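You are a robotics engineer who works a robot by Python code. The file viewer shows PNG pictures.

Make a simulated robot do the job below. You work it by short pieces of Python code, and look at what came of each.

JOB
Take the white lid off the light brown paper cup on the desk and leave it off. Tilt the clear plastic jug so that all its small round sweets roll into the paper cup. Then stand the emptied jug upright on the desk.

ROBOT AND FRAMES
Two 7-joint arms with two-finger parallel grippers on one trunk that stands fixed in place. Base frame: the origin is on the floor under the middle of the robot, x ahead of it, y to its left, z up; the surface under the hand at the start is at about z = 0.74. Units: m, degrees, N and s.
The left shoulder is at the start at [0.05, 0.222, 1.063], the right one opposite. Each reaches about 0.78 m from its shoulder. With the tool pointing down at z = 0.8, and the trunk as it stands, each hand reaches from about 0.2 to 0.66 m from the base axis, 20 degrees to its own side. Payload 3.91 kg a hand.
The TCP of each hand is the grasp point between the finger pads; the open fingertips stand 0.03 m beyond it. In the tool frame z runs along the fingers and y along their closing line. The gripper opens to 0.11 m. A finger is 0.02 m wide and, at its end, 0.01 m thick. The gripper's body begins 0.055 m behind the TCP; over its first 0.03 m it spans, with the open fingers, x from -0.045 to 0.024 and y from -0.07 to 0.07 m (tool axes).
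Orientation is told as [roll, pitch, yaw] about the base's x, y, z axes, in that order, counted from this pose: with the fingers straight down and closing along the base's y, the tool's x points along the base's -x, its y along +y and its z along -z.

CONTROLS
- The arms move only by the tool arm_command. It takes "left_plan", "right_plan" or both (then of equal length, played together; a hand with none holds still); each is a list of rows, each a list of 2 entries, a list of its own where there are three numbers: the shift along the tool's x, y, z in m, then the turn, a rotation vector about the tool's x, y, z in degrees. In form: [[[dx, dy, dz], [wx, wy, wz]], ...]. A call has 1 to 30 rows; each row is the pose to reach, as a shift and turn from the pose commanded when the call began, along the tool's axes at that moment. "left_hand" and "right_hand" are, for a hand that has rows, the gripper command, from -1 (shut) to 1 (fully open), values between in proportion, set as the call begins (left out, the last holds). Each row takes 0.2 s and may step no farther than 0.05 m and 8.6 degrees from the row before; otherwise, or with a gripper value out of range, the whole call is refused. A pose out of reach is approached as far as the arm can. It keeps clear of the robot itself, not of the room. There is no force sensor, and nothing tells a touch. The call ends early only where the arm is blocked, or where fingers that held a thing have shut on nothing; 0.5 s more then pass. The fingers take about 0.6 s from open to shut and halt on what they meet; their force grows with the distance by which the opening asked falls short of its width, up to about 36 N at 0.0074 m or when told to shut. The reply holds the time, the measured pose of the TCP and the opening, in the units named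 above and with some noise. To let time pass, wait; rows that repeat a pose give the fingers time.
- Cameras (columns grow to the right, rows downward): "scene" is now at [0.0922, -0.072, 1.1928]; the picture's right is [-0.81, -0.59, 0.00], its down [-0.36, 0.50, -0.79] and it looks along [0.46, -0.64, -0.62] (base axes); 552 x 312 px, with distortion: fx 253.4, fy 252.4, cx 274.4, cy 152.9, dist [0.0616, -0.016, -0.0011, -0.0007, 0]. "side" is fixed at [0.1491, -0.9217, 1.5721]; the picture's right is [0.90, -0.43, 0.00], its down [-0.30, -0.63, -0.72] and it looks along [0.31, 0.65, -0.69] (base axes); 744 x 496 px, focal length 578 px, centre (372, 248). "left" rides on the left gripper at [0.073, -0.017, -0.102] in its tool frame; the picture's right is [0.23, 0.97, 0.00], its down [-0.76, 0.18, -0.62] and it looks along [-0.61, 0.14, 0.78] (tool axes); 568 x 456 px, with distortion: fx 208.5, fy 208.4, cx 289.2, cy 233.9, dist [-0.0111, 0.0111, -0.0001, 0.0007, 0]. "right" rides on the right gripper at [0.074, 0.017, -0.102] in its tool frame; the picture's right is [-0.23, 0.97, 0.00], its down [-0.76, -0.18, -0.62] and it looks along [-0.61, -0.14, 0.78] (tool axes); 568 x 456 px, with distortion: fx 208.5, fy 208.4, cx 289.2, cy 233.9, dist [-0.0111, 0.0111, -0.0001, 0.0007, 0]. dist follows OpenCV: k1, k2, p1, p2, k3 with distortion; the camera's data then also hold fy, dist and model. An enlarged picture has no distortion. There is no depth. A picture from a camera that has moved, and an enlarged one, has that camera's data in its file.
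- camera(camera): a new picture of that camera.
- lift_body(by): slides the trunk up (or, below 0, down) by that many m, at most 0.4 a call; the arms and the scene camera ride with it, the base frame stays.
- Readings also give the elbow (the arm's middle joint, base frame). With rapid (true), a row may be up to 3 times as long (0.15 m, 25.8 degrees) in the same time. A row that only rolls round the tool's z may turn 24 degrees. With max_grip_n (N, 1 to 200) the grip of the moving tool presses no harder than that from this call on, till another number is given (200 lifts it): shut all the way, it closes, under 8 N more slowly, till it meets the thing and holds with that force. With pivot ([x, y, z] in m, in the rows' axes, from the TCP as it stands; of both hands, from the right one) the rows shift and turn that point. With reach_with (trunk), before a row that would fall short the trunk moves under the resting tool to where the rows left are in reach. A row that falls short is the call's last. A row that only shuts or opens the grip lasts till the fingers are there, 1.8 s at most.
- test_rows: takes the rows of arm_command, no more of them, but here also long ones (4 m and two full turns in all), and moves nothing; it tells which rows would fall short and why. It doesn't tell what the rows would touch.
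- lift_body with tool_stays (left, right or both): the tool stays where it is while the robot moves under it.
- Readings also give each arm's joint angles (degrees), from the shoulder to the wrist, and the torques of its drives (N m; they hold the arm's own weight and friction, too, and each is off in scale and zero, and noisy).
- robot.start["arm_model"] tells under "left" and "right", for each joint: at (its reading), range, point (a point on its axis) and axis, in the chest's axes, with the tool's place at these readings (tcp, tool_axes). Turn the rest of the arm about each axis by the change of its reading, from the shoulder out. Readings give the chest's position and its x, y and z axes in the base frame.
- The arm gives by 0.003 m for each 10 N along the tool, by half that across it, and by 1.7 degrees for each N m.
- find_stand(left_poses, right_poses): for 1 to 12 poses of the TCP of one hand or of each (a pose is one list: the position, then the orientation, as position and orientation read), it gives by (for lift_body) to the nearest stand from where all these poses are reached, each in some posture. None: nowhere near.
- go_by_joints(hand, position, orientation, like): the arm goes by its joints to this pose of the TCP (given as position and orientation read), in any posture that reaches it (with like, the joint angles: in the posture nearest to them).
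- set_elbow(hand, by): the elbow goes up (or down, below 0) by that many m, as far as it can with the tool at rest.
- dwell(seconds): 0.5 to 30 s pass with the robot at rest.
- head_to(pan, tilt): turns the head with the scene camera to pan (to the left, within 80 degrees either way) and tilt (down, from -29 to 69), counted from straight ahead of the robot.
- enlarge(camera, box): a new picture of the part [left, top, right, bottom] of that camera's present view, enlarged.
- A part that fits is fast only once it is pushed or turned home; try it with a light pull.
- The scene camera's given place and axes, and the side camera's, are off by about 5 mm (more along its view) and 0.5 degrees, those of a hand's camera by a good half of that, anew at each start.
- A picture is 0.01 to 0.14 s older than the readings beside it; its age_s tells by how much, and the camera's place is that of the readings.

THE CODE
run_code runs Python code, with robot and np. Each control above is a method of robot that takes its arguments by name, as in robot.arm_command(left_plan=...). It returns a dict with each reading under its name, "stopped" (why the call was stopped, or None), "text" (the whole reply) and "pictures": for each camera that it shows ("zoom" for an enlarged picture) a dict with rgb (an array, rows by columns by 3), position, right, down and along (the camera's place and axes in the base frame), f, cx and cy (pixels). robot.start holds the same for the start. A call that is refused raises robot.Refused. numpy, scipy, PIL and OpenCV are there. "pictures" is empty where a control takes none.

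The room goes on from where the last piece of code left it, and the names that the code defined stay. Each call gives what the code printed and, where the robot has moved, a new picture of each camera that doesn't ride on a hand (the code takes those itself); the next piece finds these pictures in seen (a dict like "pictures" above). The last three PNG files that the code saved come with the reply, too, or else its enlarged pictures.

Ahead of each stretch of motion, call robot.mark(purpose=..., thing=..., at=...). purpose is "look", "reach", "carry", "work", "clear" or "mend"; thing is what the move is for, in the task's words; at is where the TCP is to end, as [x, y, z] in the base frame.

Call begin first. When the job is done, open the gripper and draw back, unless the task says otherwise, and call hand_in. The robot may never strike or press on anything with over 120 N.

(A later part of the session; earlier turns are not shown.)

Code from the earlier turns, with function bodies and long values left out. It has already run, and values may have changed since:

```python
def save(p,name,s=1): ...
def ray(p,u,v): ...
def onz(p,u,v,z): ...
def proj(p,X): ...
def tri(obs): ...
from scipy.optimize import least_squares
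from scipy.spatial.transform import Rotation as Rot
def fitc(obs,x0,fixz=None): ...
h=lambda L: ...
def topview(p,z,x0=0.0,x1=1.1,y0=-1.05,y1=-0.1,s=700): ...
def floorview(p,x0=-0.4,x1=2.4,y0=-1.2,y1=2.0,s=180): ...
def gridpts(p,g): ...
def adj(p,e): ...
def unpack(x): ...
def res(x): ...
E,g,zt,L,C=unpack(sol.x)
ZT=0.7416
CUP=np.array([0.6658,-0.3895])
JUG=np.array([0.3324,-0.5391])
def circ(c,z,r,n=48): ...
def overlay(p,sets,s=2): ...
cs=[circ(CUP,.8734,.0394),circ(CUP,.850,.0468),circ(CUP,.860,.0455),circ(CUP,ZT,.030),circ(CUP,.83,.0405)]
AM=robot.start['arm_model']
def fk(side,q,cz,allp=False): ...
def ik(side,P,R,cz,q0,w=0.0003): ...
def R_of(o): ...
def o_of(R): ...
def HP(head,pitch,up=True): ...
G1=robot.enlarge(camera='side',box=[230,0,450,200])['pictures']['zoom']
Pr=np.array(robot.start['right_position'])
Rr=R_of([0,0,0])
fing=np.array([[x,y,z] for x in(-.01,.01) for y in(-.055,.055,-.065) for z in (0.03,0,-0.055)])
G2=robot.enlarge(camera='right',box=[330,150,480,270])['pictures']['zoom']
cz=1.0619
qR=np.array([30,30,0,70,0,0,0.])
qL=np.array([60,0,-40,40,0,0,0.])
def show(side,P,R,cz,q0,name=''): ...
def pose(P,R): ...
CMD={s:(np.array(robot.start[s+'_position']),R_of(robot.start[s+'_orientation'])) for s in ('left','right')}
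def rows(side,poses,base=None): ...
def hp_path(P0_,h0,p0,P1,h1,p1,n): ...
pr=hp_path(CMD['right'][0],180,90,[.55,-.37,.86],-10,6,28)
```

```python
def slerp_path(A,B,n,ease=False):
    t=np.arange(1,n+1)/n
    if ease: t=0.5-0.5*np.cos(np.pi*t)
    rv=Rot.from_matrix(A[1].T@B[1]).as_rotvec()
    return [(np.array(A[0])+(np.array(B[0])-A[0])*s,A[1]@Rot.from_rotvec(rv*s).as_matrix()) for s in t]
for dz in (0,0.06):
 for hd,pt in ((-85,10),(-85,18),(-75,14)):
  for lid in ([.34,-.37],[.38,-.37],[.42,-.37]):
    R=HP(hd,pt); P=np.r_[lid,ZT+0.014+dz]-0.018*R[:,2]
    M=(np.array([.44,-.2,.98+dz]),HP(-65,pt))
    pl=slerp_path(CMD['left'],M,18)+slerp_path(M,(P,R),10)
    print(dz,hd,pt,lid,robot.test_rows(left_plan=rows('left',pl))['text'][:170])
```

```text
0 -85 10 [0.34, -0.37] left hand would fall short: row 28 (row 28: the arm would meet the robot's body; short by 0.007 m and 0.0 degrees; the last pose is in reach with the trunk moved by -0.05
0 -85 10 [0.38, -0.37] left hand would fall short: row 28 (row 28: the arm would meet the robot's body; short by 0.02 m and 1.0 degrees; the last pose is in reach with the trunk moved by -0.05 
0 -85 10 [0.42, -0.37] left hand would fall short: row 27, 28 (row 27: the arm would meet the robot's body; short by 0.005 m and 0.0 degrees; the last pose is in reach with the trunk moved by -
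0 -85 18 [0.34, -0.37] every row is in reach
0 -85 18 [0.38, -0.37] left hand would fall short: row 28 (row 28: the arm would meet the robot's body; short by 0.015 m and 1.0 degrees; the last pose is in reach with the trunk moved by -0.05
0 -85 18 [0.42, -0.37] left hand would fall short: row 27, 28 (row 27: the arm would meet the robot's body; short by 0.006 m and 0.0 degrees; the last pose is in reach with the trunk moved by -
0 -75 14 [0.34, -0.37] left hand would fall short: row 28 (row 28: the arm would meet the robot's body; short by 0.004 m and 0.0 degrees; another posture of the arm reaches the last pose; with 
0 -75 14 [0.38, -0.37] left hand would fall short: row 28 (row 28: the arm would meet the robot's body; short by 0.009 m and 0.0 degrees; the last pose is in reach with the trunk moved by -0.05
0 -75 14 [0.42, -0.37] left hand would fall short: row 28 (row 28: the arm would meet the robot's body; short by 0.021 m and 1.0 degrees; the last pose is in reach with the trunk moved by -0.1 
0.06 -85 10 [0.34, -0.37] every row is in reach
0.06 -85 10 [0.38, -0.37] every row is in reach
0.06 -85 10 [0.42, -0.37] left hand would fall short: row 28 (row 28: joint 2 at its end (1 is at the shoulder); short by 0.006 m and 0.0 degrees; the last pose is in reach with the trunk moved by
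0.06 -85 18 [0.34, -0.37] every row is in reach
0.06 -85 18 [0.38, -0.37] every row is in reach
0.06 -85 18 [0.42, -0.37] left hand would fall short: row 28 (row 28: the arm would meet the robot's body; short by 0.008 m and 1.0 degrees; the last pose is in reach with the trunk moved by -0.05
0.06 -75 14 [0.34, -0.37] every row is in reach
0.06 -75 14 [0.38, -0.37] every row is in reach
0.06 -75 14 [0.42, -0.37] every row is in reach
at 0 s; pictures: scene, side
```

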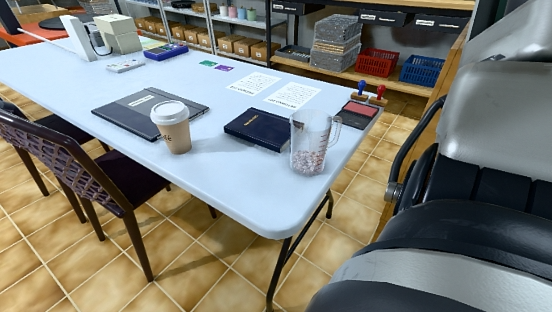

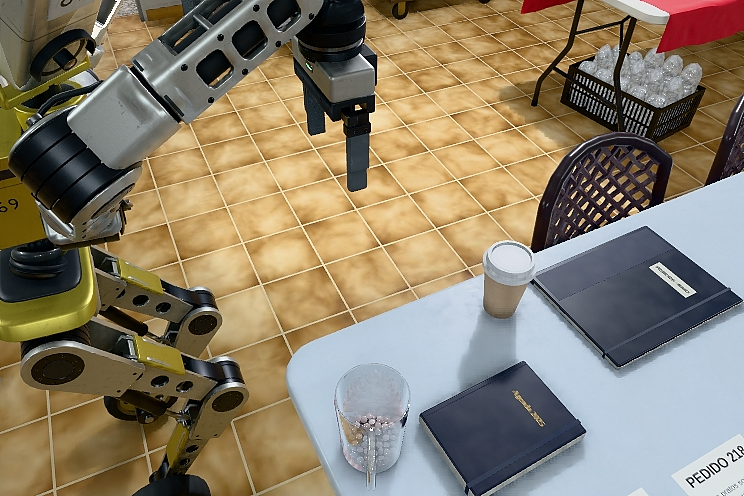

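```python
def Rz(a): return Rot.from_euler('z',a,degrees=True).as_matrix()
def HPR(h_,p_,r_): return HP(h_,p_)@Rz(r_)
def first_right(Pend,hd,pt,n):
    out=[]
    for t in np.arange(1,n+1)/n:
        out.append((CMD['right'][0]+(np.array(Pend)-CMD['right'][0])*t,HPR(hd,90+(pt-90)*t,(hd-180)*(1-t))))
    return out
Rc=HP(-20,8); Pc=np.r_[CUP,0.816]-0.010*Rc[:,2]; Ppre=Pc-0.085*Rc[:,2]+[0,0,0.01]
def follow(side,poses,q,cz,every=1):
    for i,(p,r) in enumerate(poses):
        q,e,a=ik(side,p,r,cz,q); pts=fk(side,q,cz,True)[2]
        if i%every==every-1 or i==len(poses)-1: print(i,q.round(0),round(e,4),round(a,1),'elb',pts[3].round(3),'wr',pts[5].round(3))
    return q
q=follow('right',first_right(Ppre,-20,8,28),np.array(robot.start['right_joint angles']),cz,4)
def pour_pose(hd,pt,th,sgn):
    # jug frame: origin rim centre, grasp 0.06 below
    f=np.array([np.cos(np.radians(hd)),np.sin(np.radians(hd)),0]); l=np.array([-f[1],f[0],0])*sgn
    Rt=Rot.from_rotvec(-f*sgn*np.radians(th)).as_matrix(); R=HP(hd,pt)
    lip=np.r_[CUP,0.865]-0.018*l
    return lip+Rt@(-0.051*l+np.array([0,0,-0.06])-0.008*R[:,2]),Rt@R
for hj in (-70,-85):
 Rj=HP(hj,10); Pj=np.r_[JUG,0.822]-0.008*Rj[:,2]
 for sgn in (1,-1):
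  for hp_ in (-50,-20,10,30):
    seq=first_right(Ppre,-20,8,5)+[(Pc,Rc),(np.array([.47,-.24,.89]),HP(30,8)),(Pc,Rc),(Ppre,Rc),(Pj-0.09*Rj[:,2]+[0,0,.03],Rj),(Pj,Rj),(Pj+[0,0,.08],Rj)]+[pour_pose(hp_,10,th,sgn) for th in (45,70,90,110,130)]
    try: print(hj,sgn,hp_,robot.test_rows(right_plan=rows('right',seq))['text'][:200])
    except Exception as e: print(hj,sgn,hp_,e)
```

```text
3 [  -2.  129.   24.   91.  -56.   96. -136.] 0.0 0.0 elb [ 0.075 -0.449  1.255] wr [ 0.342 -0.386  1.344]
7 [   0.  127.   16.  104.  -66.   76. -100.] 0.0 0.0 elb [ 0.068 -0.456  1.246] wr [ 0.34  -0.367  1.279]
11 [ -2. 127.  10. 115. -82.  57. -58.] 0.0 0.0 elb [ 0.077 -0.457  1.245] wr [ 0.342 -0.348  1.207]
15 [ -14.  124.   11.  121. -114.   50.   -5.] 0.0 0.0 elb [ 0.11  -0.468  1.22 ] wr [ 0.348 -0.331  1.129]
19 [ -39.  118.   25.  121. -147.   56.   44.] 0.0 0.0 elb [ 0.155 -0.482  1.164] wr [ 0.359 -0.316  1.045]
23 [ -50.  147.   10.  113. -164.   59.  116.] 0.0055 4.3 elb [ 0.256 -0.381  1.208] wr [ 0.386 -0.289  0.967]
27 [ -66.  147.   21.  102. -164.   67.  142.] 0.0171 12.7 elb [ 0.289 -0.378  1.148] wr [ 0.418 -0.268  0.914]
-70 1 -50 right hand would fall short: row 5, 6, 7, 8, 9, 10, 11, 12, 13, 14, 15, 16, 17 (row 5: joint 1, 2 at its end (1 is at the shoulder); short by 0.035 m and 123.0 degrees; another posture of the arm reac
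-70 1 -20 right hand would fall short: row 5, 6, 7, 8, 9, 10, 11, 12, 13, 14, 16, 17 (row 5: joint 1, 2 at its end (1 is at the shoulder); short by 0.035 m and 123.0 degrees; another posture of the arm reaches 
-70 1 10 right hand would fall short: row 5, 6, 7, 8, 9, 10, 11, 12, 13, 14, 15, 16, 17 (row 5: joint 1, 2 at its end (1 is at the shoulder); short by 0.035 m and 123.0 degrees; another posture of the arm reac
-70 1 30 right hand would fall short: row 5, 6, 7, 8, 9, 10, 11, 12, 13, 14, 15, 16, 17 (row 5: joint 1, 2 at its end (1 is at the shoulder); short by 0.035 m and 123.0 degrees; another posture of the arm reac
-70 -1 -50 right hand would fall short: row 5, 6, 7, 8, 9, 10, 11, 12, 13, 14, 15, 16, 17 (row 5: joint 1, 2 at its end (1 is at the shoulder); short by 0.035 m and 123.0 degrees; another posture of the arm reac
-70 -1 -20 right hand would fall short: row 5, 6, 7, 8, 9, 10, 11, 12, 13, 14, 15, 16, 17 (row 5: joint 1, 2 at its end (1 is at the shoulder); short by 0.035 m and 123.0 degrees; another posture of the arm reac
-70 -1 10 right hand would fall short: row 5, 6, 7, 8, 9, 10, 11, 12, 13, 14, 15, 17 (row 5: joint 1, 2 at its end (1 is at the shoulder); short by 0.035 m and 123.0 degrees; another posture of the arm reaches 
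-70 -1 30 right hand would fall short: row 5, 6, 7, 8, 9, 10, 11, 12, 13, 14, 15, 16, 17 (row 5: joint 1, 2 at its end (1 is at the shoulder); short by 0.035 m and 123.0 degrees; another posture of the arm reac
-85 1 -50 right hand would fall short: row 5, 6, 7, 8, 9, 10, 11, 12, 13, 14, 15, 16, 17 (row 5: joint 1, 2 at its end (1 is at the shoulder); short by 0.035 m and 123.0 degrees; another posture of the arm reac
-85 1 -20 right hand would fall short: row 5, 6, 7, 8, 9, 10, 11, 12, 13, 14, 15, 16, 17 (row 5: joint 1, 2 at its end (1 is at the shoulder); short by 0.035 m and 123.0 degrees; another posture of the arm reac
-85 1 10 right hand would fall short: row 5, 6, 7, 8, 9, 10, 11, 12, 13, 14, 15, 16, 17 (row 5: joint 1, 2 at its end (1 is at the shoulder); short by 0.035 m and 123.0 degrees; another posture of the arm reac
-85 1 30 right hand would fall short: row 5, 6, 7, 8, 9, 10, 11, 12, 13, 14, 15, 16, 17 (row 5: joint 1, 2 at its end (1 is at the shoulder); short by 0.035 m and 123.0 degrees; another posture of the arm reac
-85 -1 -50 right hand would fall short: row 5, 6, 7, 8, 9, 10, 11, 12, 13, 14, 15, 16, 17 (row 5: joint 1, 2 at its end (1 is at the shoulder); short by 0.035 m and 123.0 degrees; another posture of the arm reac
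-85 -1 -20 right hand would fall short: row 5, 6, 7, 8, 9, 10, 11, 12, 13, 14, 15, 16, 17 (row 5: joint 1, 2 at its end (1 is at the shoulder); short by 0.035 m and 123.0 degrees; another posture of the arm reac
-85 -1 10 right hand would fall short: row 5, 6, 7, 8, 9, 10, 11, 12, 13, 14, 15, 17 (row 5: joint 1, 2 at its end (1 is at the shoulder); short by 0.035 m and 123.0 degrees; another posture of the arm reaches 
-85 -1 30 right hand would fall short: row 5, 6, 7, 8, 9, 10, 11, 12, 13, 14, 15, 16, 17 (row 5: joint 1, 2 at its end (1 is at the shoulder); short by 0.035 m and 123.0 degrees; another posture of the arm reac
at 0 s; pictures: scene, side
```

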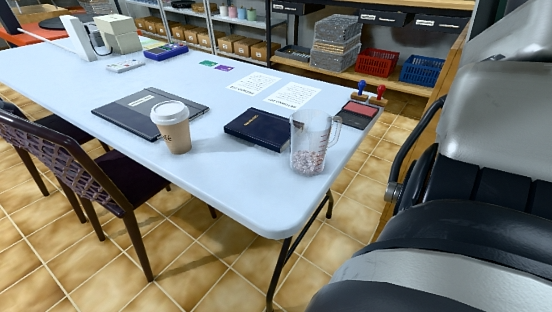

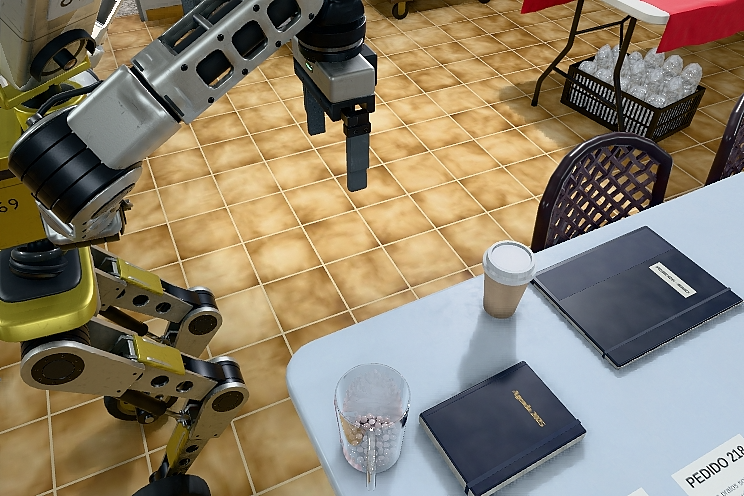

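```python
def ik_sw(side,P,R,cz,q0,ez):
    rg=np.array(AM[side]['range'],float)+[-60,60]
    def r(q):
        p,RR,pts=fk(side,q,cz,True)
        s,e,w=pts[1],pts[3],pts[5]; a=(w-s)/np.linalg.norm(w-s); dn=np.array([0,0,-1.])+a*a[2]; dn/=np.linalg.norm(dn); o=np.cross(dn,a)*(1 if side=='right' else -1)
        sw=np.arctan2((e-s)@o,(e-s)@dn)
        return np.r_[(p-P)*10,Rot.from_matrix(RR@R.T).as_rotvec()*2,sw-np.radians(ez)]
    s=least_squares(r,q0); q=s.x.copy()
    if q[5]>0 and side=='right': q[4]-=180;q[5]*=-1;q[6]-=180
    q=(q+180)%360-180
    return q,fk(side,q,cz,True)[2][3],np.linalg.norm(s.fun)
qn=np.array([30,45,-40,80,-40,-30,-80.])
keys={'precup':(Ppre,Rc),'cup':(Pc,Rc),'meet10':(np.array([.47,-.22,.9]),HP(10,8)),'meet25':(np.array([.47,-.18,.9]),HP(25,8))}
for hj in (-65,-85):
    Rj=HP(hj,10); Pj=np.r_[JUG,0.822]-0.008*Rj[:,2]
    keys['prejug%d'%hj]=(Pj-0.09*Rj[:,2]+[0,0,.02],Rj); keys['jug%d'%hj]=(Pj,Rj)
for sgn in (1,-1):
    for hp_ in (-70,-45,-20,25):
        for th in (70,130): keys['pour%d %d %d'%(sgn,hp_,th)]=pour_pose(hp_,10,th,sgn)
for k,(p,r) in keys.items():
    print(k,p.round(3))
    for sw in (30,60,90,115):
        q,e,err=ik_sw('right',p,r,cz,qn,sw); print('    ',sw,q.round(0).astype(int).tolist(),e.round(2),'' if err<1e-3 else err)
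```

```text
precup [ 0.577 -0.357  0.839]
     30 [12, 25, -9, 100, -28, -40, -128] [ 0.12 -0.34  0.8 ] 
     60 [22, 46, -35, 100, -29, -52, -99] [ 0.15 -0.43  0.87] 
     90 [53, 58, -80, 100, -23, -62, -74] [ 0.19 -0.47  0.96] 
     115 [86, 54, -124, 100, -16, -69, -54] [ 0.24 -0.45  1.04] 
cup [ 0.656 -0.386  0.817]
     30 [27, 24, -13, 74, -32, -29, -121] [ 0.19 -0.34  0.83] 
     60 [36, 39, -42, 74, -32, -39, -93] [ 0.2  -0.4   0.88] 
     90 [58, 48, -81, 74, -25, -48, -69] [ 0.23 -0.43  0.95] 
     115 [79, 45, -117, 74, -17, -53, -51] [ 0.27 -0.42  1.01] 
meet10 [ 0.47 -0.22  0.9 ]
     30 [-5, 26, -6, 132, 7, -41, -160] [ 0.05 -0.35  0.79] 
     60 [5, 53, -25, 132, -13, -43, -118] [ 0.08 -0.45  0.88] 
     90 [50, 70, -79, 132, -26, -53, -83] [ 0.14 -0.5   0.99] 
     115 [104, 62, -140, 132, -30, -64, -58] [ 0.2  -0.48  1.08] 
meet25 [ 0.47 -0.18  0.9 ]
     30 [-2, 26, -5, 129, 33, -39, 178] [ 0.06 -0.35  0.79] 
     60 [7, 52, -25, 129, 5, -29, -134] [ 0.09 -0.45  0.88] 
     90 [51, 70, -78, 129, -28, -35, -82] [ 0.15 -0.5   0.99] 
     115 [104, 62, -139, 129, -40, -48, -54] [ 0.2  -0.48  1.08] 
prejug-65 [ 0.292 -0.452  0.859]
     30 [-27, 20, 8, 139, -53, -80, -114] [-0.06 -0.32  0.8 ] 
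     60 [-28, 47, -3, 139, -43, -102, -95] [-0.03 -0.44  0.87] 
     90 [167, 106, 151, 139, -24, -118, -70] [ 0.05 -0.51  0.97] 
     115 [-88, 103, 38, 139, -3, -123, -43] [ 0.13 -0.51  1.05] 
jug-65 [ 0.329 -0.532  0.823]
     30 [-20, 17, 20, 122, -45, -63, -115] [-0.03 -0.32  0.79] 
     60 [-27, 42, 9, 122, -38, -81, -94] [-0.03 -0.43  0.86] 
     90 [-28, 68, -6, 122, -25, -95, -71] [ 0.01 -0.5   0.95] 
     115 [52, 85, -98, 122, -10, -101, -50] [ 0.08 -0.52  1.03] 
prejug-85 [ 0.324 -0.443  0.859]
     30 [-4, 26, -7, 124, -60, -109, -112] [ 0.05 -0.35  0.79] 
     60 [7, 50, -29, 124, -36, -129, -92] [ 0.09 -0.45  0.87] 
     90 [48, 66, -80, 124, 2, -138, -56] [ 0.15 -0.49  0.97] 
     115 [94, 60, -134, 124, 34, -130, -26] [ 0.21 -0.47  1.06] 
jug-85 [ 0.332 -0.531  0.823]
     30 [-7, 23, 9, 113, -54, -90, -107] [ 0.03 -0.34  0.79] 
     60 [-8, 48, -8, 113, -35, -107, -89] [ 0.04 -0.44  0.86] 
     90 [14, 70, -45, 113, -9, -117, -64] [ 0.09 -0.5   0.95] 
     115 [81, 73, -124, 113, 15, -116, -40] [ 0.15 -0.5   1.04] 
pour1 -70 70 [ 0.578 -0.413  0.893]
     30 [44, 15, -26, 64, -59, -95, -171] [ 0.26 -0.29  0.87] 
     60 [55, 27, -56, 64, -31, -107, -159] [ 0.28 -0.34  0.92] 
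     90 [72, 32, -90, 64, 0, -111, -143] [ 0.3  -0.36  0.98] 
     115 [87, 29, -119, 64, 26, -108, -129] [ 0.32 -0.35  1.04] 
pour1 -70 130 [ 0.635 -0.392  0.942]
     30 [58, 9, -29, 41, -67, -89, 137] [ 0.31 -0.26  0.92] 
     60 [65, 16, -59, 41, -39, -97, 143] [ 0.32 -0.29  0.95] 
     90 [76, 19, -90, 41, -9, -102, 153] [ 0.33 -0.3   0.99] 
     115 [84, 17, -117, 41, 16, -101, 162] [ 0.34 -0.29  1.02] 
pour1 -45 70 [ 0.596 -0.448  0.893]
     30 [31, 24, -15, 82, -49, -68, 180] [ 0.21 -0.34  0.84] 
     60 [42, 41, -45, 82, -31, -81, -164] [ 0.22 -0.4   0.9 ] 
     90 [67, 49, -85, 82, -10, -88, -146] [ 0.24 -0.43  0.98] 
     115 [90, 45, -121, 82, 8, -88, -129] [ 0.27 -0.42  1.05] 
pour1 -45 130 [ 0.639 -0.405  0.942]
     30 [41, 20, -22, 72, -60, -66, 126] [ 0.25 -0.31  0.86] 
     60 [52, 33, -52, 72, -40, -80, 138] [ 0.26 -0.37  0.91] 
     90 [73, 39, -89, 72, -17, -88, 154] [ 0.28 -0.4   0.99] 
     115 [90, 36, -120, 72, 3, -90, 169] [ 0.3  -0.38  1.05] 
pour1 -20 70 [ 0.627 -0.472  0.893]
     30 [26, 29, -4, 82, -28, -35, 163] [ 0.18 -0.37  0.84] 
     60 [34, 48, -32, 82, -27, -44, -169] [ 0.18 -0.44  0.9 ] 
     90 [60, 59, -77, 82, -20, -53, -145] [ 0.2  -0.47  0.98] 
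     115 [90, 57, -121, 82, -13, -57, -125] [ 0.23 -0.46  1.05] 
pour1 -20 130 [ 0.648 -0.415  0.942]
     30 [31, 27, -11, 83, -44, -36, 116] [ 0.2  -0.35  0.84] 
     60 [41, 44, -40, 83, -38, -49, 139] [ 0.21 -0.42  0.9 ] 
     90 [67, 54, -83, 83, -27, -60, 159] [ 0.23 -0.45  0.99] 
     115 [93, 50, -122, 83, -16, -67, 177] [ 0.25 -0.44  1.06] 
pour1 25 70 [ 0.697 -0.475  0.893]
     30 [55, 36, -11, 29, 117, -41, 19] [ 0.26 -0.39  0.94] 
     60 [59, 42, -42, 29, 153, -36, 11] [ 0.25 -0.41  0.96] 
     90 [68, 46, -78, 29, -168, -35, -2] [ 0.26 -0.42  0.98] 
     115 [76, 46, -108, 29, -136, -38, -12] [ 0.26 -0.42  1.  ] 
pour1 25 130 [ 0.671 -0.42   0.942]
     30 [38, 35, -3, 60, 114, -32, -29] [ 0.22 -0.39  0.88] 
     60 [45, 49, -33, 60, 162, -22, -54] [ 0.2  -0.44  0.93] 
     90 [64, 57, -76, 60, -138, -25, -91] [ 0.21 -0.46  0.99] 
     115 [86, 56, -116, 60, -105, -36, -103] [ 0.23 -0.46  1.04] 
pour-1 -70 70 [ 0.748 -0.351  0.893]
     30 [79, -2, -178, 8, 82, -58, 0] [ 0.34 -0.21  0.99] 0.3025299473317636
     60 [79, -2, -178, 8, 82, -58, 0] [ 0.34 -0.21  0.99] 0.3025299252952017
     90 [79, -2, -178, 8, 82, -58, 0] [ 0.34 -0.21  0.99] 0.3025299162685906
     115 [79, -2, -178, 8, 81, -58, 0] [ 0.34 -0.21  0.99] 0.30252991327937895
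pour-1 -70 130 [ 0.691 -0.372  0.942]
     30 [61, 7, -30, 34, -67, -73, 41] [ 0.32 -0.25  0.93] 
     60 [67, 13, -60, 34, -40, -80, 46] [ 0.33 -0.27  0.96] 
     90 [76, 15, -90, 34, -12, -84, 54] [ 0.33 -0.28  0.99] 
     115 [83, 13, -116, 34, 11, -84, 62] [ 0.34 -0.27  1.02] 
pour-1 -45 70 [ 0.724 -0.32   0.893]
     30 [51, 11, -28, 52, -52, -51, -31] [ 0.29 -0.27  0.89] 
     60 [60, 21, -58, 52, -32, -60, -19] [ 0.3  -0.31  0.93] 
     90 [73, 24, -90, 52, -11, -65, -5] [ 0.32 -0.33  0.98] 
     115 [85, 22, -118, 52, 6, -65, 8] [ 0.33 -0.32  1.03] 
pour-1 -45 130 [ 0.682 -0.363  0.942]
     30 [42, 19, -23, 70, -57, -51, 26] [ 0.26 -0.31  0.86] 
     60 [54, 32, -53, 70, -39, -64, 39] [ 0.27 -0.37  0.92] 
     90 [73, 37, -89, 70, -21, -73, 55] [ 0.29 -0.39  0.99] 
     115 [90, 34, -119, 70, -4, -76, 70] [ 0.31 -0.37  1.05] 
pour-1 -20 70 [ 0.689 -0.302  0.893]
     30 [35, 21, -20, 78, -24, -31, -59] [ 0.23 -0.32  0.84] 
     60 [47, 36, -49, 78, -26, -39, -28] [ 0.24 -0.39  0.9 ] 
     90 [69, 43, -87, 78, -22, -47, -3] [ 0.27 -0.41  0.98] 
     115 [89, 40, -121, 78, -15, -52, 17] [ 0.29 -0.4   1.05] 
pour-1 -20 130 [ 0.669 -0.359  0.942]
     30 [32, 26, -13, 83, -30, -24, 5] [ 0.21 -0.35  0.84] 
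     60 [42, 43, -42, 83, -37, -35, 39] [ 0.21 -0.42  0.9 ] 
     90 [68, 52, -84, 83, -34, -47, 64] [ 0.23 -0.45  0.99] 
     115 [93, 49, -122, 83, -27, -56, 82] [ 0.26 -0.43  1.06] 
pour-1 25 70 [ 0.62  -0.311  0.893]
     30 [27, 32, -1, 77, 98, -44, -174] [ 0.18 -0.38  0.85] 
     60 [33, 49, -29, 77, 133, -27, 173] [ 0.18 -0.44  0.9 ] 
     90 [58, 61, -73, 77, -163, -22, 128] [ 0.19 -0.47  0.98] 
     115 [88, 59, -120, 77, -119, -32, 101] [ 0.22 -0.47  1.05] 
pour-1 25 130 [ 0.646 -0.366  0.942]
     30 [37, 35, -2, 63, 117, -46, -130] [ 0.21 -0.39  0.88] 
     60 [43, 49, -32, 63, 156, -35, -147] [ 0.2  -0.44  0.92] 
     90 [64, 58, -75, 63, -156, -35, -175] [ 0.21 -0.47  0.99] 
     115 [87, 57, -117, 63, -122, -44, 169] [ 0.23 -0.46  1.04]
at 0 s; pictures: none, as the robot has not moved
```

```python
Rc=HP(-22,8); Pc=np.r_[CUP,0.816]-0.010*Rc[:,2]; Ppre=Pc-0.085*Rc[:,2]+[0,0,0.025]
qs=np.array(robot.start['right_joint angles'])
qe,e,_=ik_sw('right',Ppre,Rc,cz,qn,70); print(qe,e,Ppre)
path=[]
for t in np.arange(1,25)/24:
    q=qs+(qe-qs)*t; p,r,pts=fk('right',q,cz,True); path.append((p,r))
    if round(t*24)%2==0: print(p.round(3),r[:,2].round(2),'elb',pts[3].round(2),'wr',pts[5].round(2))
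print(robot.test_rows(right_plan=rows('right',path))['text'])
def pour_pose2(hd,pt,th,pd):
    d=np.array([np.cos(np.radians(hd+pd)),np.sin(np.radians(hd+pd)),0])
    Rt=Rot.from_rotvec(np.cross([0,0,1],d)*np.radians(th)).as_matrix(); R=HP(hd,pt)
    lip=np.r_[CUP,0.865]-0.018*d
    return lip+Rt@(-0.051*d+np.array([0,0,-0.06])-0.008*R[:,2]),Rt@R
for hj in (-65,-75,-85):
  Rj=HP(hj,10); Pj=np.r_[JUG,0.822]-0.008*Rj[:,2]
  for mh in (15,25):
    seq=path[2::3]+[(Pc,Rc),(np.array([.50,-.22,.88]),HP(mh,8)),(Pc,Rc),(Ppre,Rc),(Pj-0.09*Rj[:,2]+[0,0,.03],Rj),(Pj,Rj),(Pj+[0,0,.08],Rj)]+[pour_pose2(-30,10,th,-100) for th in (45,70,90,110,130)]
    try: print(hj,mh,robot.test_rows(right_plan=rows('right',seq))['text'][:200])
    except Exception as e: print(hj,e)
```

```text
[ 32.3802  51.6243 -48.7622 101.2567 -24.9555 -59.6713 -92.0427] [ 0.1665 -0.4461  0.9029] [ 0.5786 -0.3543  0.8542]
[ 0.378 -0.427  1.179] [ 0.2   0.16 -0.97] elb [ 0.08 -0.46  1.24] wr [ 0.34 -0.46  1.36]
[ 0.411 -0.444  1.15 ] [ 0.39  0.29 -0.88] elb [ 0.07 -0.48  1.21] wr [ 0.34 -0.5   1.32]
[ 0.443 -0.459  1.124] [ 0.56  0.38 -0.74] elb [ 0.06 -0.5   1.18] wr [ 0.34 -0.53  1.26]
[ 0.474 -0.47   1.099] [ 0.71  0.42 -0.57] elb [ 0.06 -0.51  1.14] wr [ 0.34 -0.55  1.21]
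[ 0.503 -0.479  1.075] [ 0.83  0.4  -0.4 ] elb [ 0.06 -0.52  1.11] wr [ 0.35 -0.56  1.15]
[ 0.528 -0.484  1.048] [ 0.91  0.33 -0.24] elb [ 0.07 -0.52  1.07] wr [ 0.35 -0.55  1.09]
[ 0.549 -0.484  1.019] [ 0.97  0.23 -0.11] elb [ 0.08 -0.52  1.04] wr [ 0.37 -0.53  1.04]
[ 0.566 -0.477  0.986] [ 0.99  0.1  -0.03] elb [ 0.09 -0.51  1.01] wr [ 0.38 -0.5   0.99]
[ 0.579 -0.46   0.952] [ 1.   -0.03  0.01] elb [ 0.11 -0.5   0.97] wr [ 0.39 -0.45  0.95]
[ 0.586 -0.434  0.916] [ 0.99 -0.17 -0.01] elb [ 0.12 -0.49  0.95] wr [ 0.4  -0.4   0.92]
[ 0.586 -0.398  0.883] [ 0.96 -0.28 -0.06] elb [ 0.14 -0.47  0.92] wr [ 0.4  -0.35  0.89]
[ 0.579 -0.354  0.854] [ 0.92 -0.37 -0.14] elb [ 0.17 -0.45  0.9 ] wr [ 0.4  -0.28  0.88]
right hand would fall short: row 22, 23, 24 (row 22: joint 7 at its end (1 is at the shoulder); short by 0.013 m and 190.0 degrees; another posture of the arm reaches the last pose; with reach_with the robot looks for a place from which the rows are in reach)
-65 15 right hand would fall short: row 8, 9, 10, 11, 12, 13, 14, 15, 16, 17, 18, 19, 20 (row 8: joint 7 at its end (1 is at the shoulder); short by 0.038 m and 169.0 degrees; another posture of the arm reac
-65 25 right hand would fall short: row 8, 9, 10, 11, 12, 13, 14, 15, 16, 17, 18, 19, 20 (row 8: joint 7 at its end (1 is at the shoulder); short by 0.038 m and 169.0 degrees; another posture of the arm reac
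-75 15 right hand would fall short: row 8, 9, 10, 11, 12, 13, 14, 15, 16, 17, 18, 19, 20 (row 8: joint 7 at its end (1 is at the shoulder); short by 0.038 m and 169.0 degrees; another posture of the arm reac
-75 25 right hand would fall short: row 8, 9, 10, 11, 12, 13, 14, 15, 16, 17, 18, 19, 20 (row 8: joint 7 at its end (1 is at the shoulder); short by 0.038 m and 169.0 degrees; another posture of the arm reac
-85 15 right hand would fall short: row 8, 9, 10, 11, 12, 13, 14, 15, 16, 17, 18, 19, 20 (row 8: joint 7 at its end (1 is at the shoulder); short by 0.038 m and 169.0 degrees; another posture of the arm reac
-85 25 right hand would fall short: row 8, 9, 10, 11, 12, 13, 14, 15, 16, 17, 18, 19, 20 (row 8: joint 7 at its end (1 is at the shoulder); short by 0.038 m and 169.0 degrees; another posture of the arm reac
at 0 s; pictures: scene, side
```

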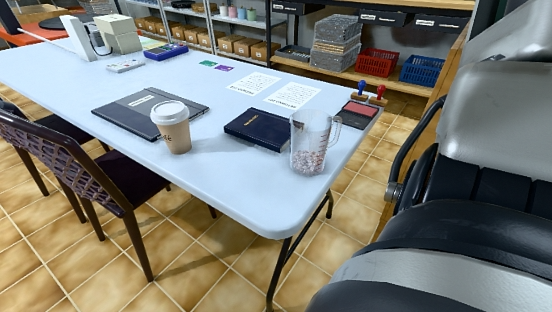

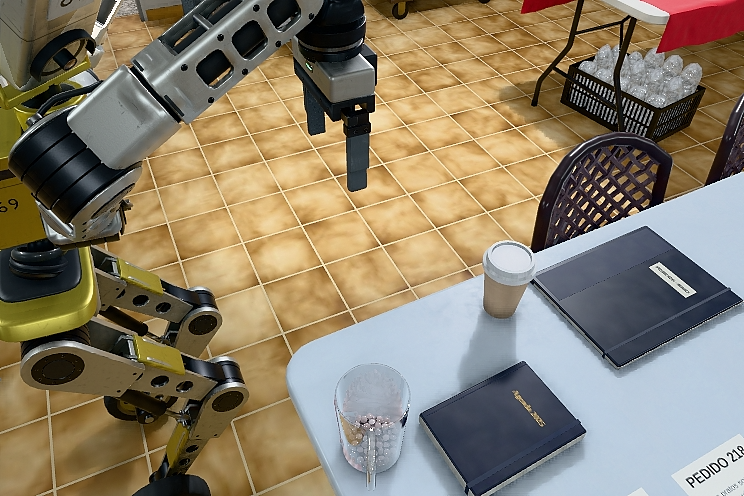

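```python
JP=np.vstack([circ(JUG,z,0.0513) for z in (0.882,0.84,0.80,0.76)])
def segd(a,b,X):
    t=np.clip((X-a)@(b-a)/((b-a)@(b-a)),0,1); return np.linalg.norm(X-(a+t[:,None]*(b-a)),axis=1).min()
for Pe in ([.56,-.345,.90],[.56,-.345,.93],[.55,-.335,.95]):
  for sw in (75,90):
    qe,e,_=ik_sw('right',np.array(Pe),HP(-22,14),cz,qn,sw)
    d=[]
    for t in np.linspace(0,1,41):
        p,r,pts=fk('right',qs+(qe-qs)*t,cz,True); d.append(min(segd(pts[3],pts[5],JP),segd(pts[5],p,JP)))
    print(Pe,sw,qe.round(0),round(min(d),3))
```

```text
[0.56, -0.345, 0.9] 75 [ 42.  59. -54. 112.  -8. -68. -98.] 0.117
[0.56, -0.345, 0.9] 90 [ 66.  63. -84. 112.  -4. -70. -84.] 0.124
[0.56, -0.345, 0.93] 75 [  47.   60.  -54.  114.   -3.  -70. -100.] 0.131
[0.56, -0.345, 0.93] 90 [ 72.  64. -85. 114.   0. -71. -87.] 0.143
[0.55, -0.335, 0.95] 75 [  50.   60.  -55.  117.   -1.  -74. -102.] 0.137
[0.55, -0.335, 0.95] 90 [ 76.  65. -87. 117.   3. -74. -88.] 0.157
at 0 s; pictures: none, as the robot has not moved
```

```python
Pe=np.array([.56,-.346,.90]);Re=HP(-22,12)
qe,e,_=ik_sw('right',Pe,Re,cz,qn,88)
robot.mark(purpose='reach',thing='paper cup',at=Pc.round(3).tolist())
r=robot.go_by_joints(hand='right',position=Pe.tolist(),orientation=o_of(Re).tolist(),like=qe.tolist())
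print(r['text']); last=r
CMD['right']=(Pe,Re)
def meas(r,s): return np.array(r[s+'_position']),R_of(r[s+'_orientation'])
def err(r,s):
    P,R=meas(r,s); return (P-CMD[s][0]).round(4),Rot.from_matrix(R@CMD[s][1].T).as_rotvec(degrees=True).round(2)
print(err(r,'right'),err(r,'left'))
H1=robot.camera(camera='right')['pictures']['right']
save(overlay(adj(H1,E['right']),cs),'a.png')
```

```text
time: 4.6
left_position: [0.2783, -0.0396, 1.2299]
left_orientation: [-0.1, 0.1, 0.0]
left_grip_width: 0.1099
left_joint angles: [137.2, 2.1, -74.6, 71.9, -45.7, 115.1, -93.0]
left_joint torques: [7.58, 3.6, 2.87, -2.56, -0.05, 0.0, 0.02]
left_elbow: [0.2512, 0.2127, 1.2869]
right_position: [0.5597, -0.3456, 0.8996]
right_orientation: [-0.7, 78.0, 157.6]
right_grip_width: 0.1096
right_joint angles: [58.6, 62.5, -76.3, 111.4, -8.6, -69.2, -85.6]
right_joint torques: [9.72, 3.02, 6.06, 2.07, -1.05, -0.26, 0.04]
right_elbow: [0.1829, -0.4772, 0.9858]
trunk travel left (down, up): [-0.305, 0.178]
chest position: [-0.0006, 0.0002, 1.063]
chest axes: [[1.0, 0.0, 0.0001], [0.0, 1.0, 0.0], [-0.0001, 0.0, 1.0]]
head pan, tilt: [-54.1, 38.2]
(array([-0.0003,  0.0004, -0.0004]), array([ 0.13, -0.05,  0.28])) (array([-0.0001, -0.0001,  0.    ]), array([-0. ,  0. , -0.1]))
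at 5 s; pictures: scene, side, a.png
```

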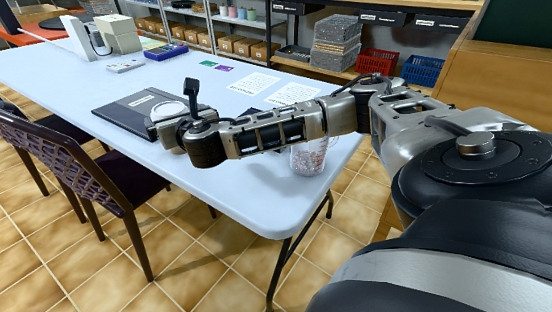

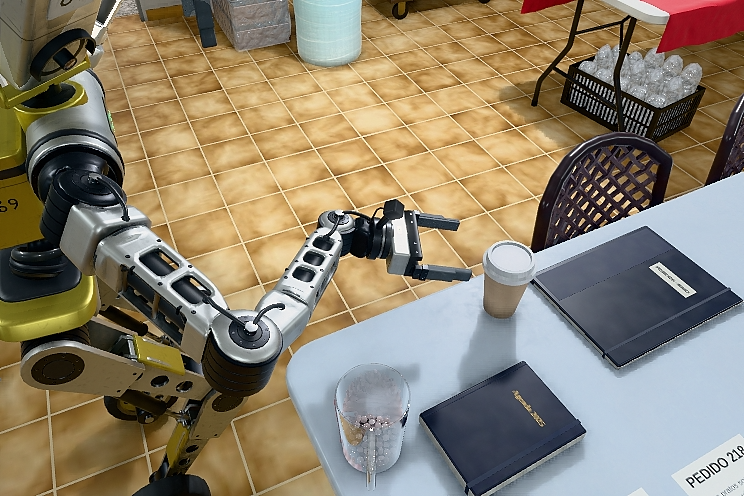

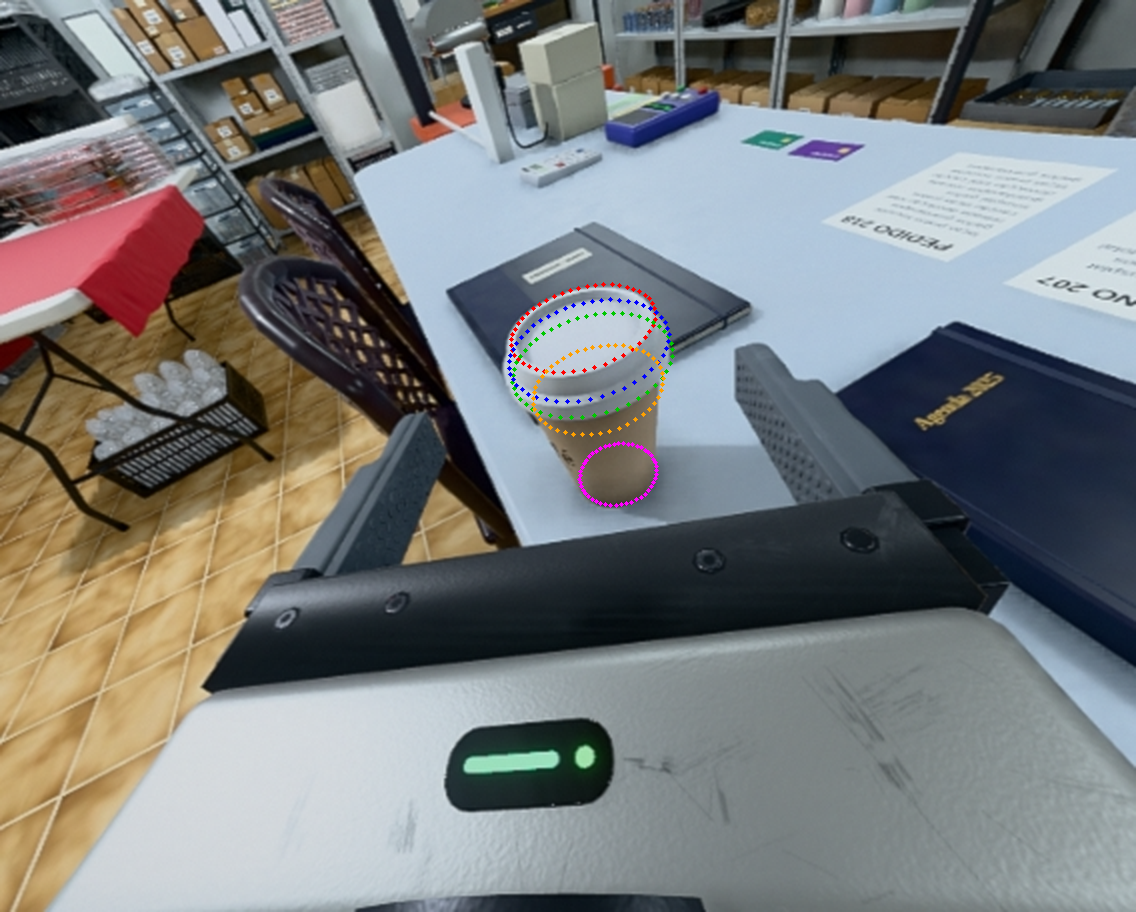

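```python
Z8=robot.enlarge(camera='right',box=[225,130,370,262])['pictures']['zoom']
save(overlay(adj(Z8,E['right']),cs),'a.png')
G3=robot.enlarge(camera='scene',box=[130,65,270,180])['pictures']['zoom']
P_,R_=meas(last,'right')
pts=np.array([[x,0,-.19] for x in np.arange(-.08,.081,.02)])
save(overlay(adj(G3,E['scene']),[P_+pts@R_.T,[P_+R_@[.074,.017,-.102],P_+R_@[.094,.017,-.102]]]),'b.png')
G4=robot.enlarge(camera='side',box=[300,185,490,300])['pictures']['zoom']
save(overlay(adj(G4,E['side']),[P_+fing@R_.T,[P_+R_@[.074,.017,-.102],P_+R_@[.094,.017,-.102]]]),'c.png')
for hj in (-65,-75,-85):
  Rj=HP(hj,10); Pj=np.r_[JUG,0.822]-0.008*Rj[:,2]
  for mh in (15,25):
    seq=[(Pc,Rc),(np.array([.50,-.22,.88]),HP(mh,8)),(Pc,Rc),(Ppre,Rc),(Pj-0.09*Rj[:,2]+[0,0,.03],Rj),(Pj,Rj),(Pj+[0,0,.08],Rj)]+[pour_pose2(-30,10,th,-100) for th in (45,70,90,110,130)]
    try: print(hj,mh,robot.test_rows(right_plan=rows('right',seq))['text'][:200])
    except Exception as e: print(hj,e)
```

```text
-65 15 every row is in reach
-65 25 every row is in reach
-75 15 every row is in reach
-75 25 every row is in reach
-85 15 every row is in reach
-85 25 every row is in reach
at 5 s; pictures: scene, side, a.png, b.png, c.png
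```

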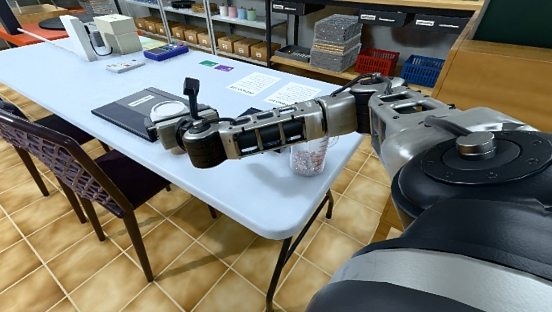

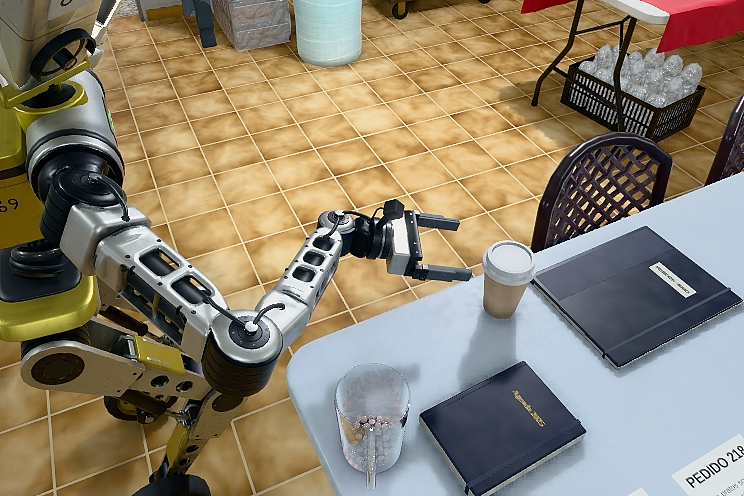

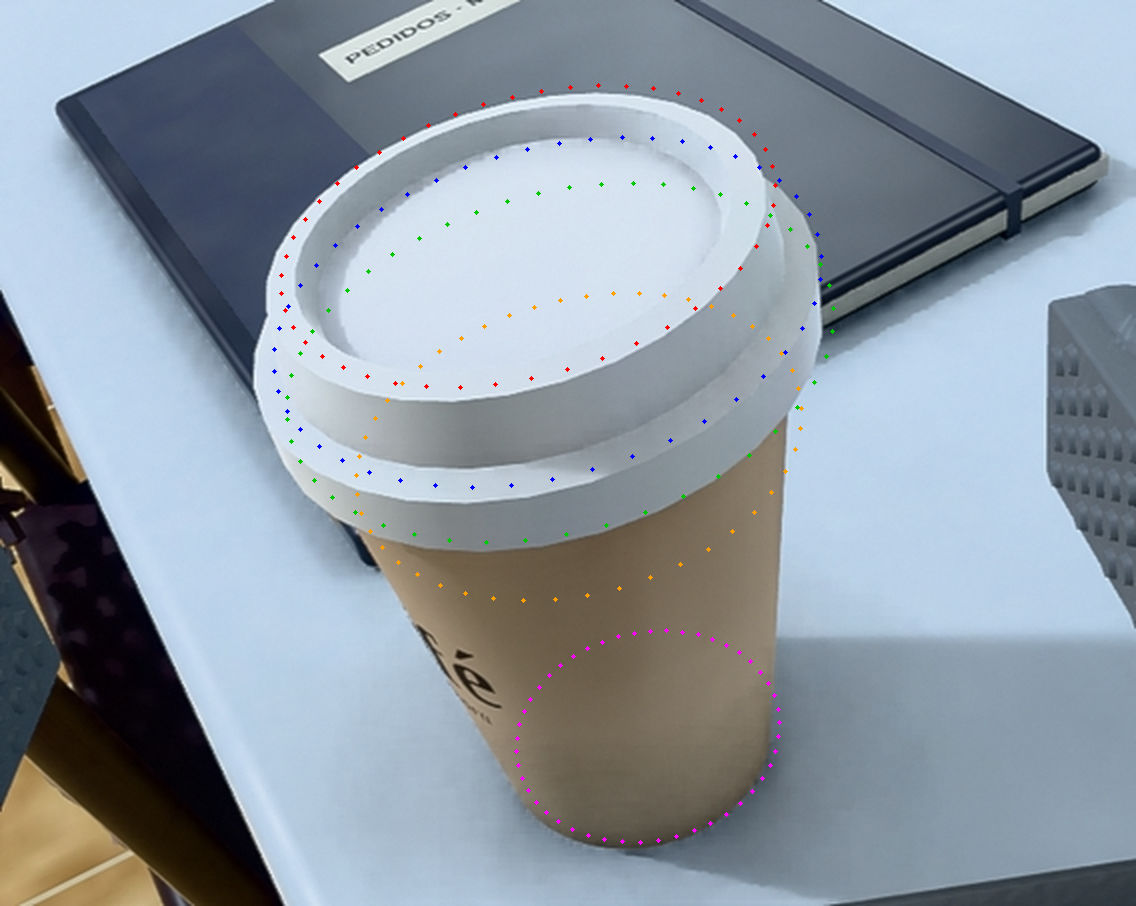

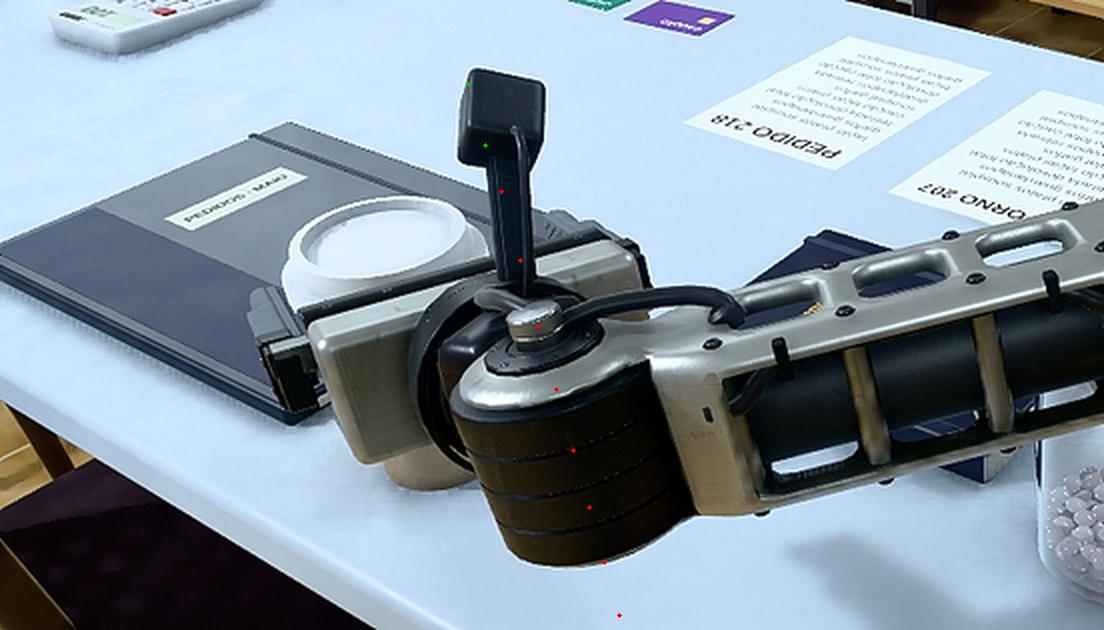

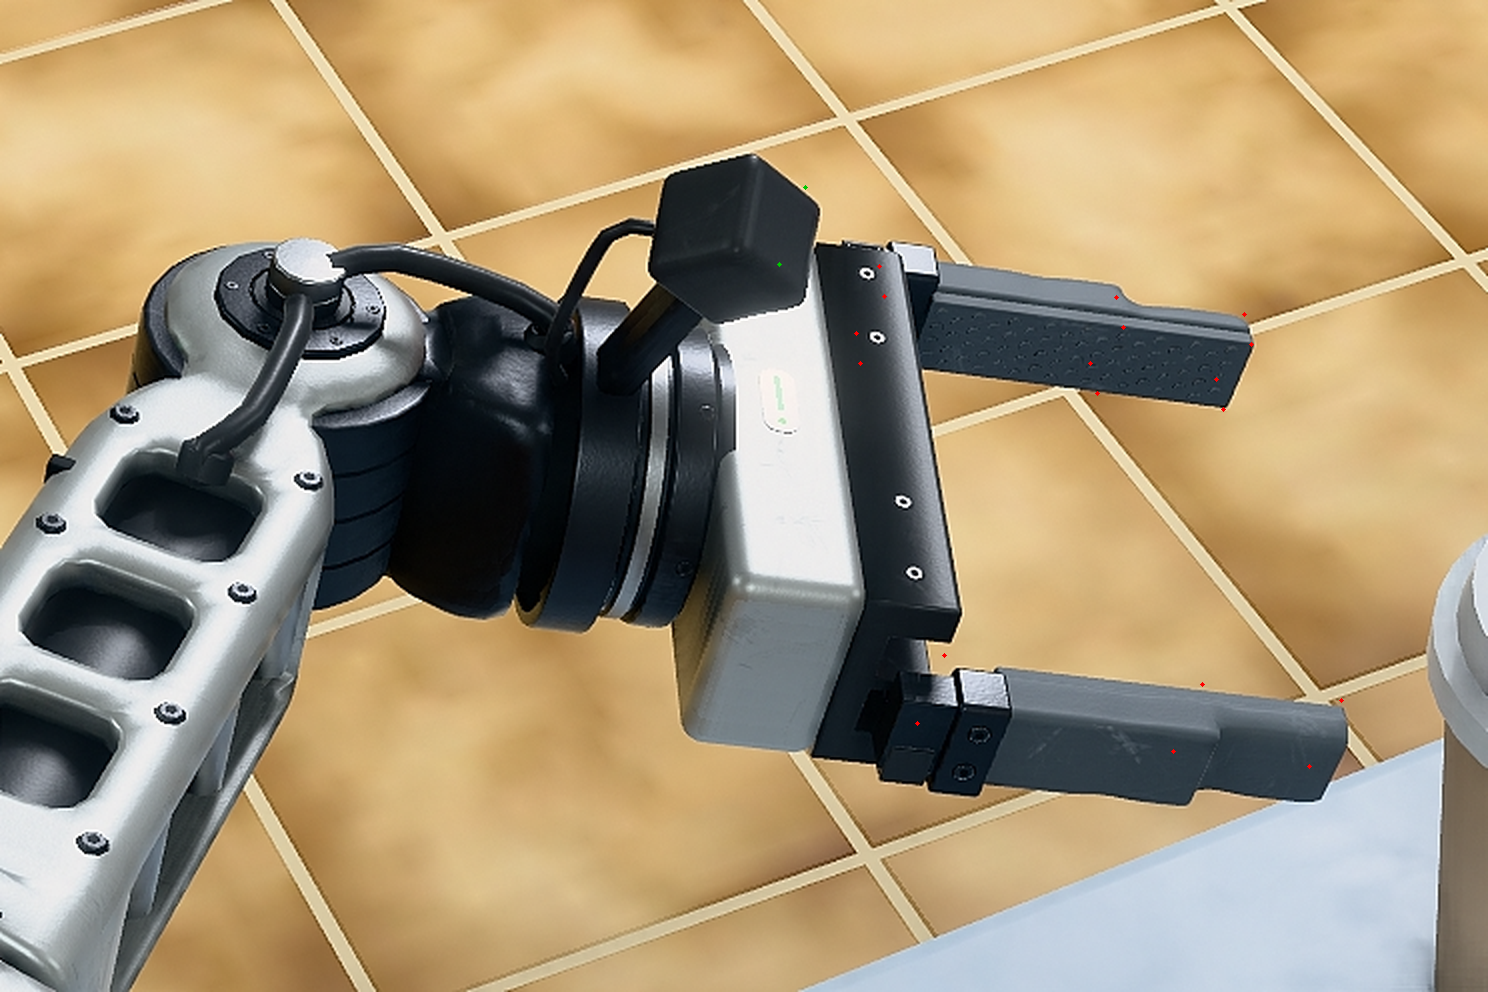

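```python
def bez(ctrl,R_a,R_b,n,ease=True,rs=(0,1)):
    ctrl=np.array(ctrl,float); ts=np.linspace(0,1,400)
    from math import comb
    m=len(ctrl)-1; B=sum(comb(m,i)*((1-ts)**(m-i)*ts**i)[:,None]*ctrl[i] for i in range(m+1))
    s=np.r_[0,np.cumsum(np.linalg.norm(np.diff(B,axis=0),axis=1))]; s=s/s[-1]
    t=np.arange(1,n+1)/n
    if ease: t=t-0.75*np.sin(2*np.pi*t)/(2*np.pi)
    rv=Rot.from_matrix(R_a.T@R_b).as_rotvec()
    return [(np.array([np.interp(u,s,B[:,k]) for k in range(3)]),R_a@Rot.from_rotvec(rv*np.clip((u-rs[0])/(rs[1]-rs[0]),0,1)).as_matrix()) for u in t]
def steps(side,poses):
    L=[CMD[side]]+list(poses)
    return round(max(np.linalg.norm(a[0]-b[0]) for a,b in zip(L,L[1:])),4),round(max(np.degrees(Rot.from_matrix(a[1].T@b[1]).magnitude()) for a,b in zip(L,L[1:])),2)
def go(left=None,right=None,quiet=False,**kw):
    global last
    if left is not None: kw['left_plan']=rows('left',left)
    if right is not None: kw['right_plan']=rows('right',right)
    r=robot.arm_command(**kw); last=r
    for s,p in (('left',left),('right',right)):
        if p is not None:
            CMD[s]=(np.array(p[-1][0]),p[-1][1])
            if not quiet: print(s,'t',r['time'],r[s+'_position'],'err',*err(r,s),'w',r[s+'_grip_width'],'q',r[s+'_joint angles'],'elb',r[s+'_elbow'],'tq',r[s+'_joint torques'],'cz',r['chest position'][2])
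    if r['stopped']: print('STOPPED',r['text']); raise RuntimeError('stopped')
    return r
CUP0=CUP.copy(); CUP=np.array([0.6656,-0.3875])
Rc=HP(-22,8); Pc=np.r_[CUP,0.812]-0.009*Rc[:,2]
pp=bez([Pe,Pc-0.075*Rc[:,2]+[0,0,0.005],Pc-0.04*Rc[:,2],Pc],Re,Rc,8,rs=(0,.6)); print(steps('right',pp))
go(right=pp)
H2=robot.camera(camera='right')['pictures']['right']
def cupsets(c,dz=0): return [circ(c,.8734+dz,.0394),circ(c,.850+dz,.0468),circ(c,.8595+dz,.0462),circ(c,ZT+dz,.030),circ(c,.82+dz,.0385)]
save(overlay(adj(H2,E['right']),cupsets(CUP)),'a.png')
```

```text
(np.float64(0.0301), np.float64(1.4))
right t 6.5 [0.656, -0.383, 0.8139] err [-0.0013  0.0012  0.0006] [ 0.1  -0.15 -0.01] w 0.1096 q [55.1, 45.9, -77.3, 73.1, -25.6, -49.4, -71.5] elb [0.2356, -0.4219, 0.9393] tq [13.27, 3.77, 5.63, 2.02, -0.66, -0.43, -0.02] cz 1.0629
at 7 s; pictures: scene, side, a.png
```

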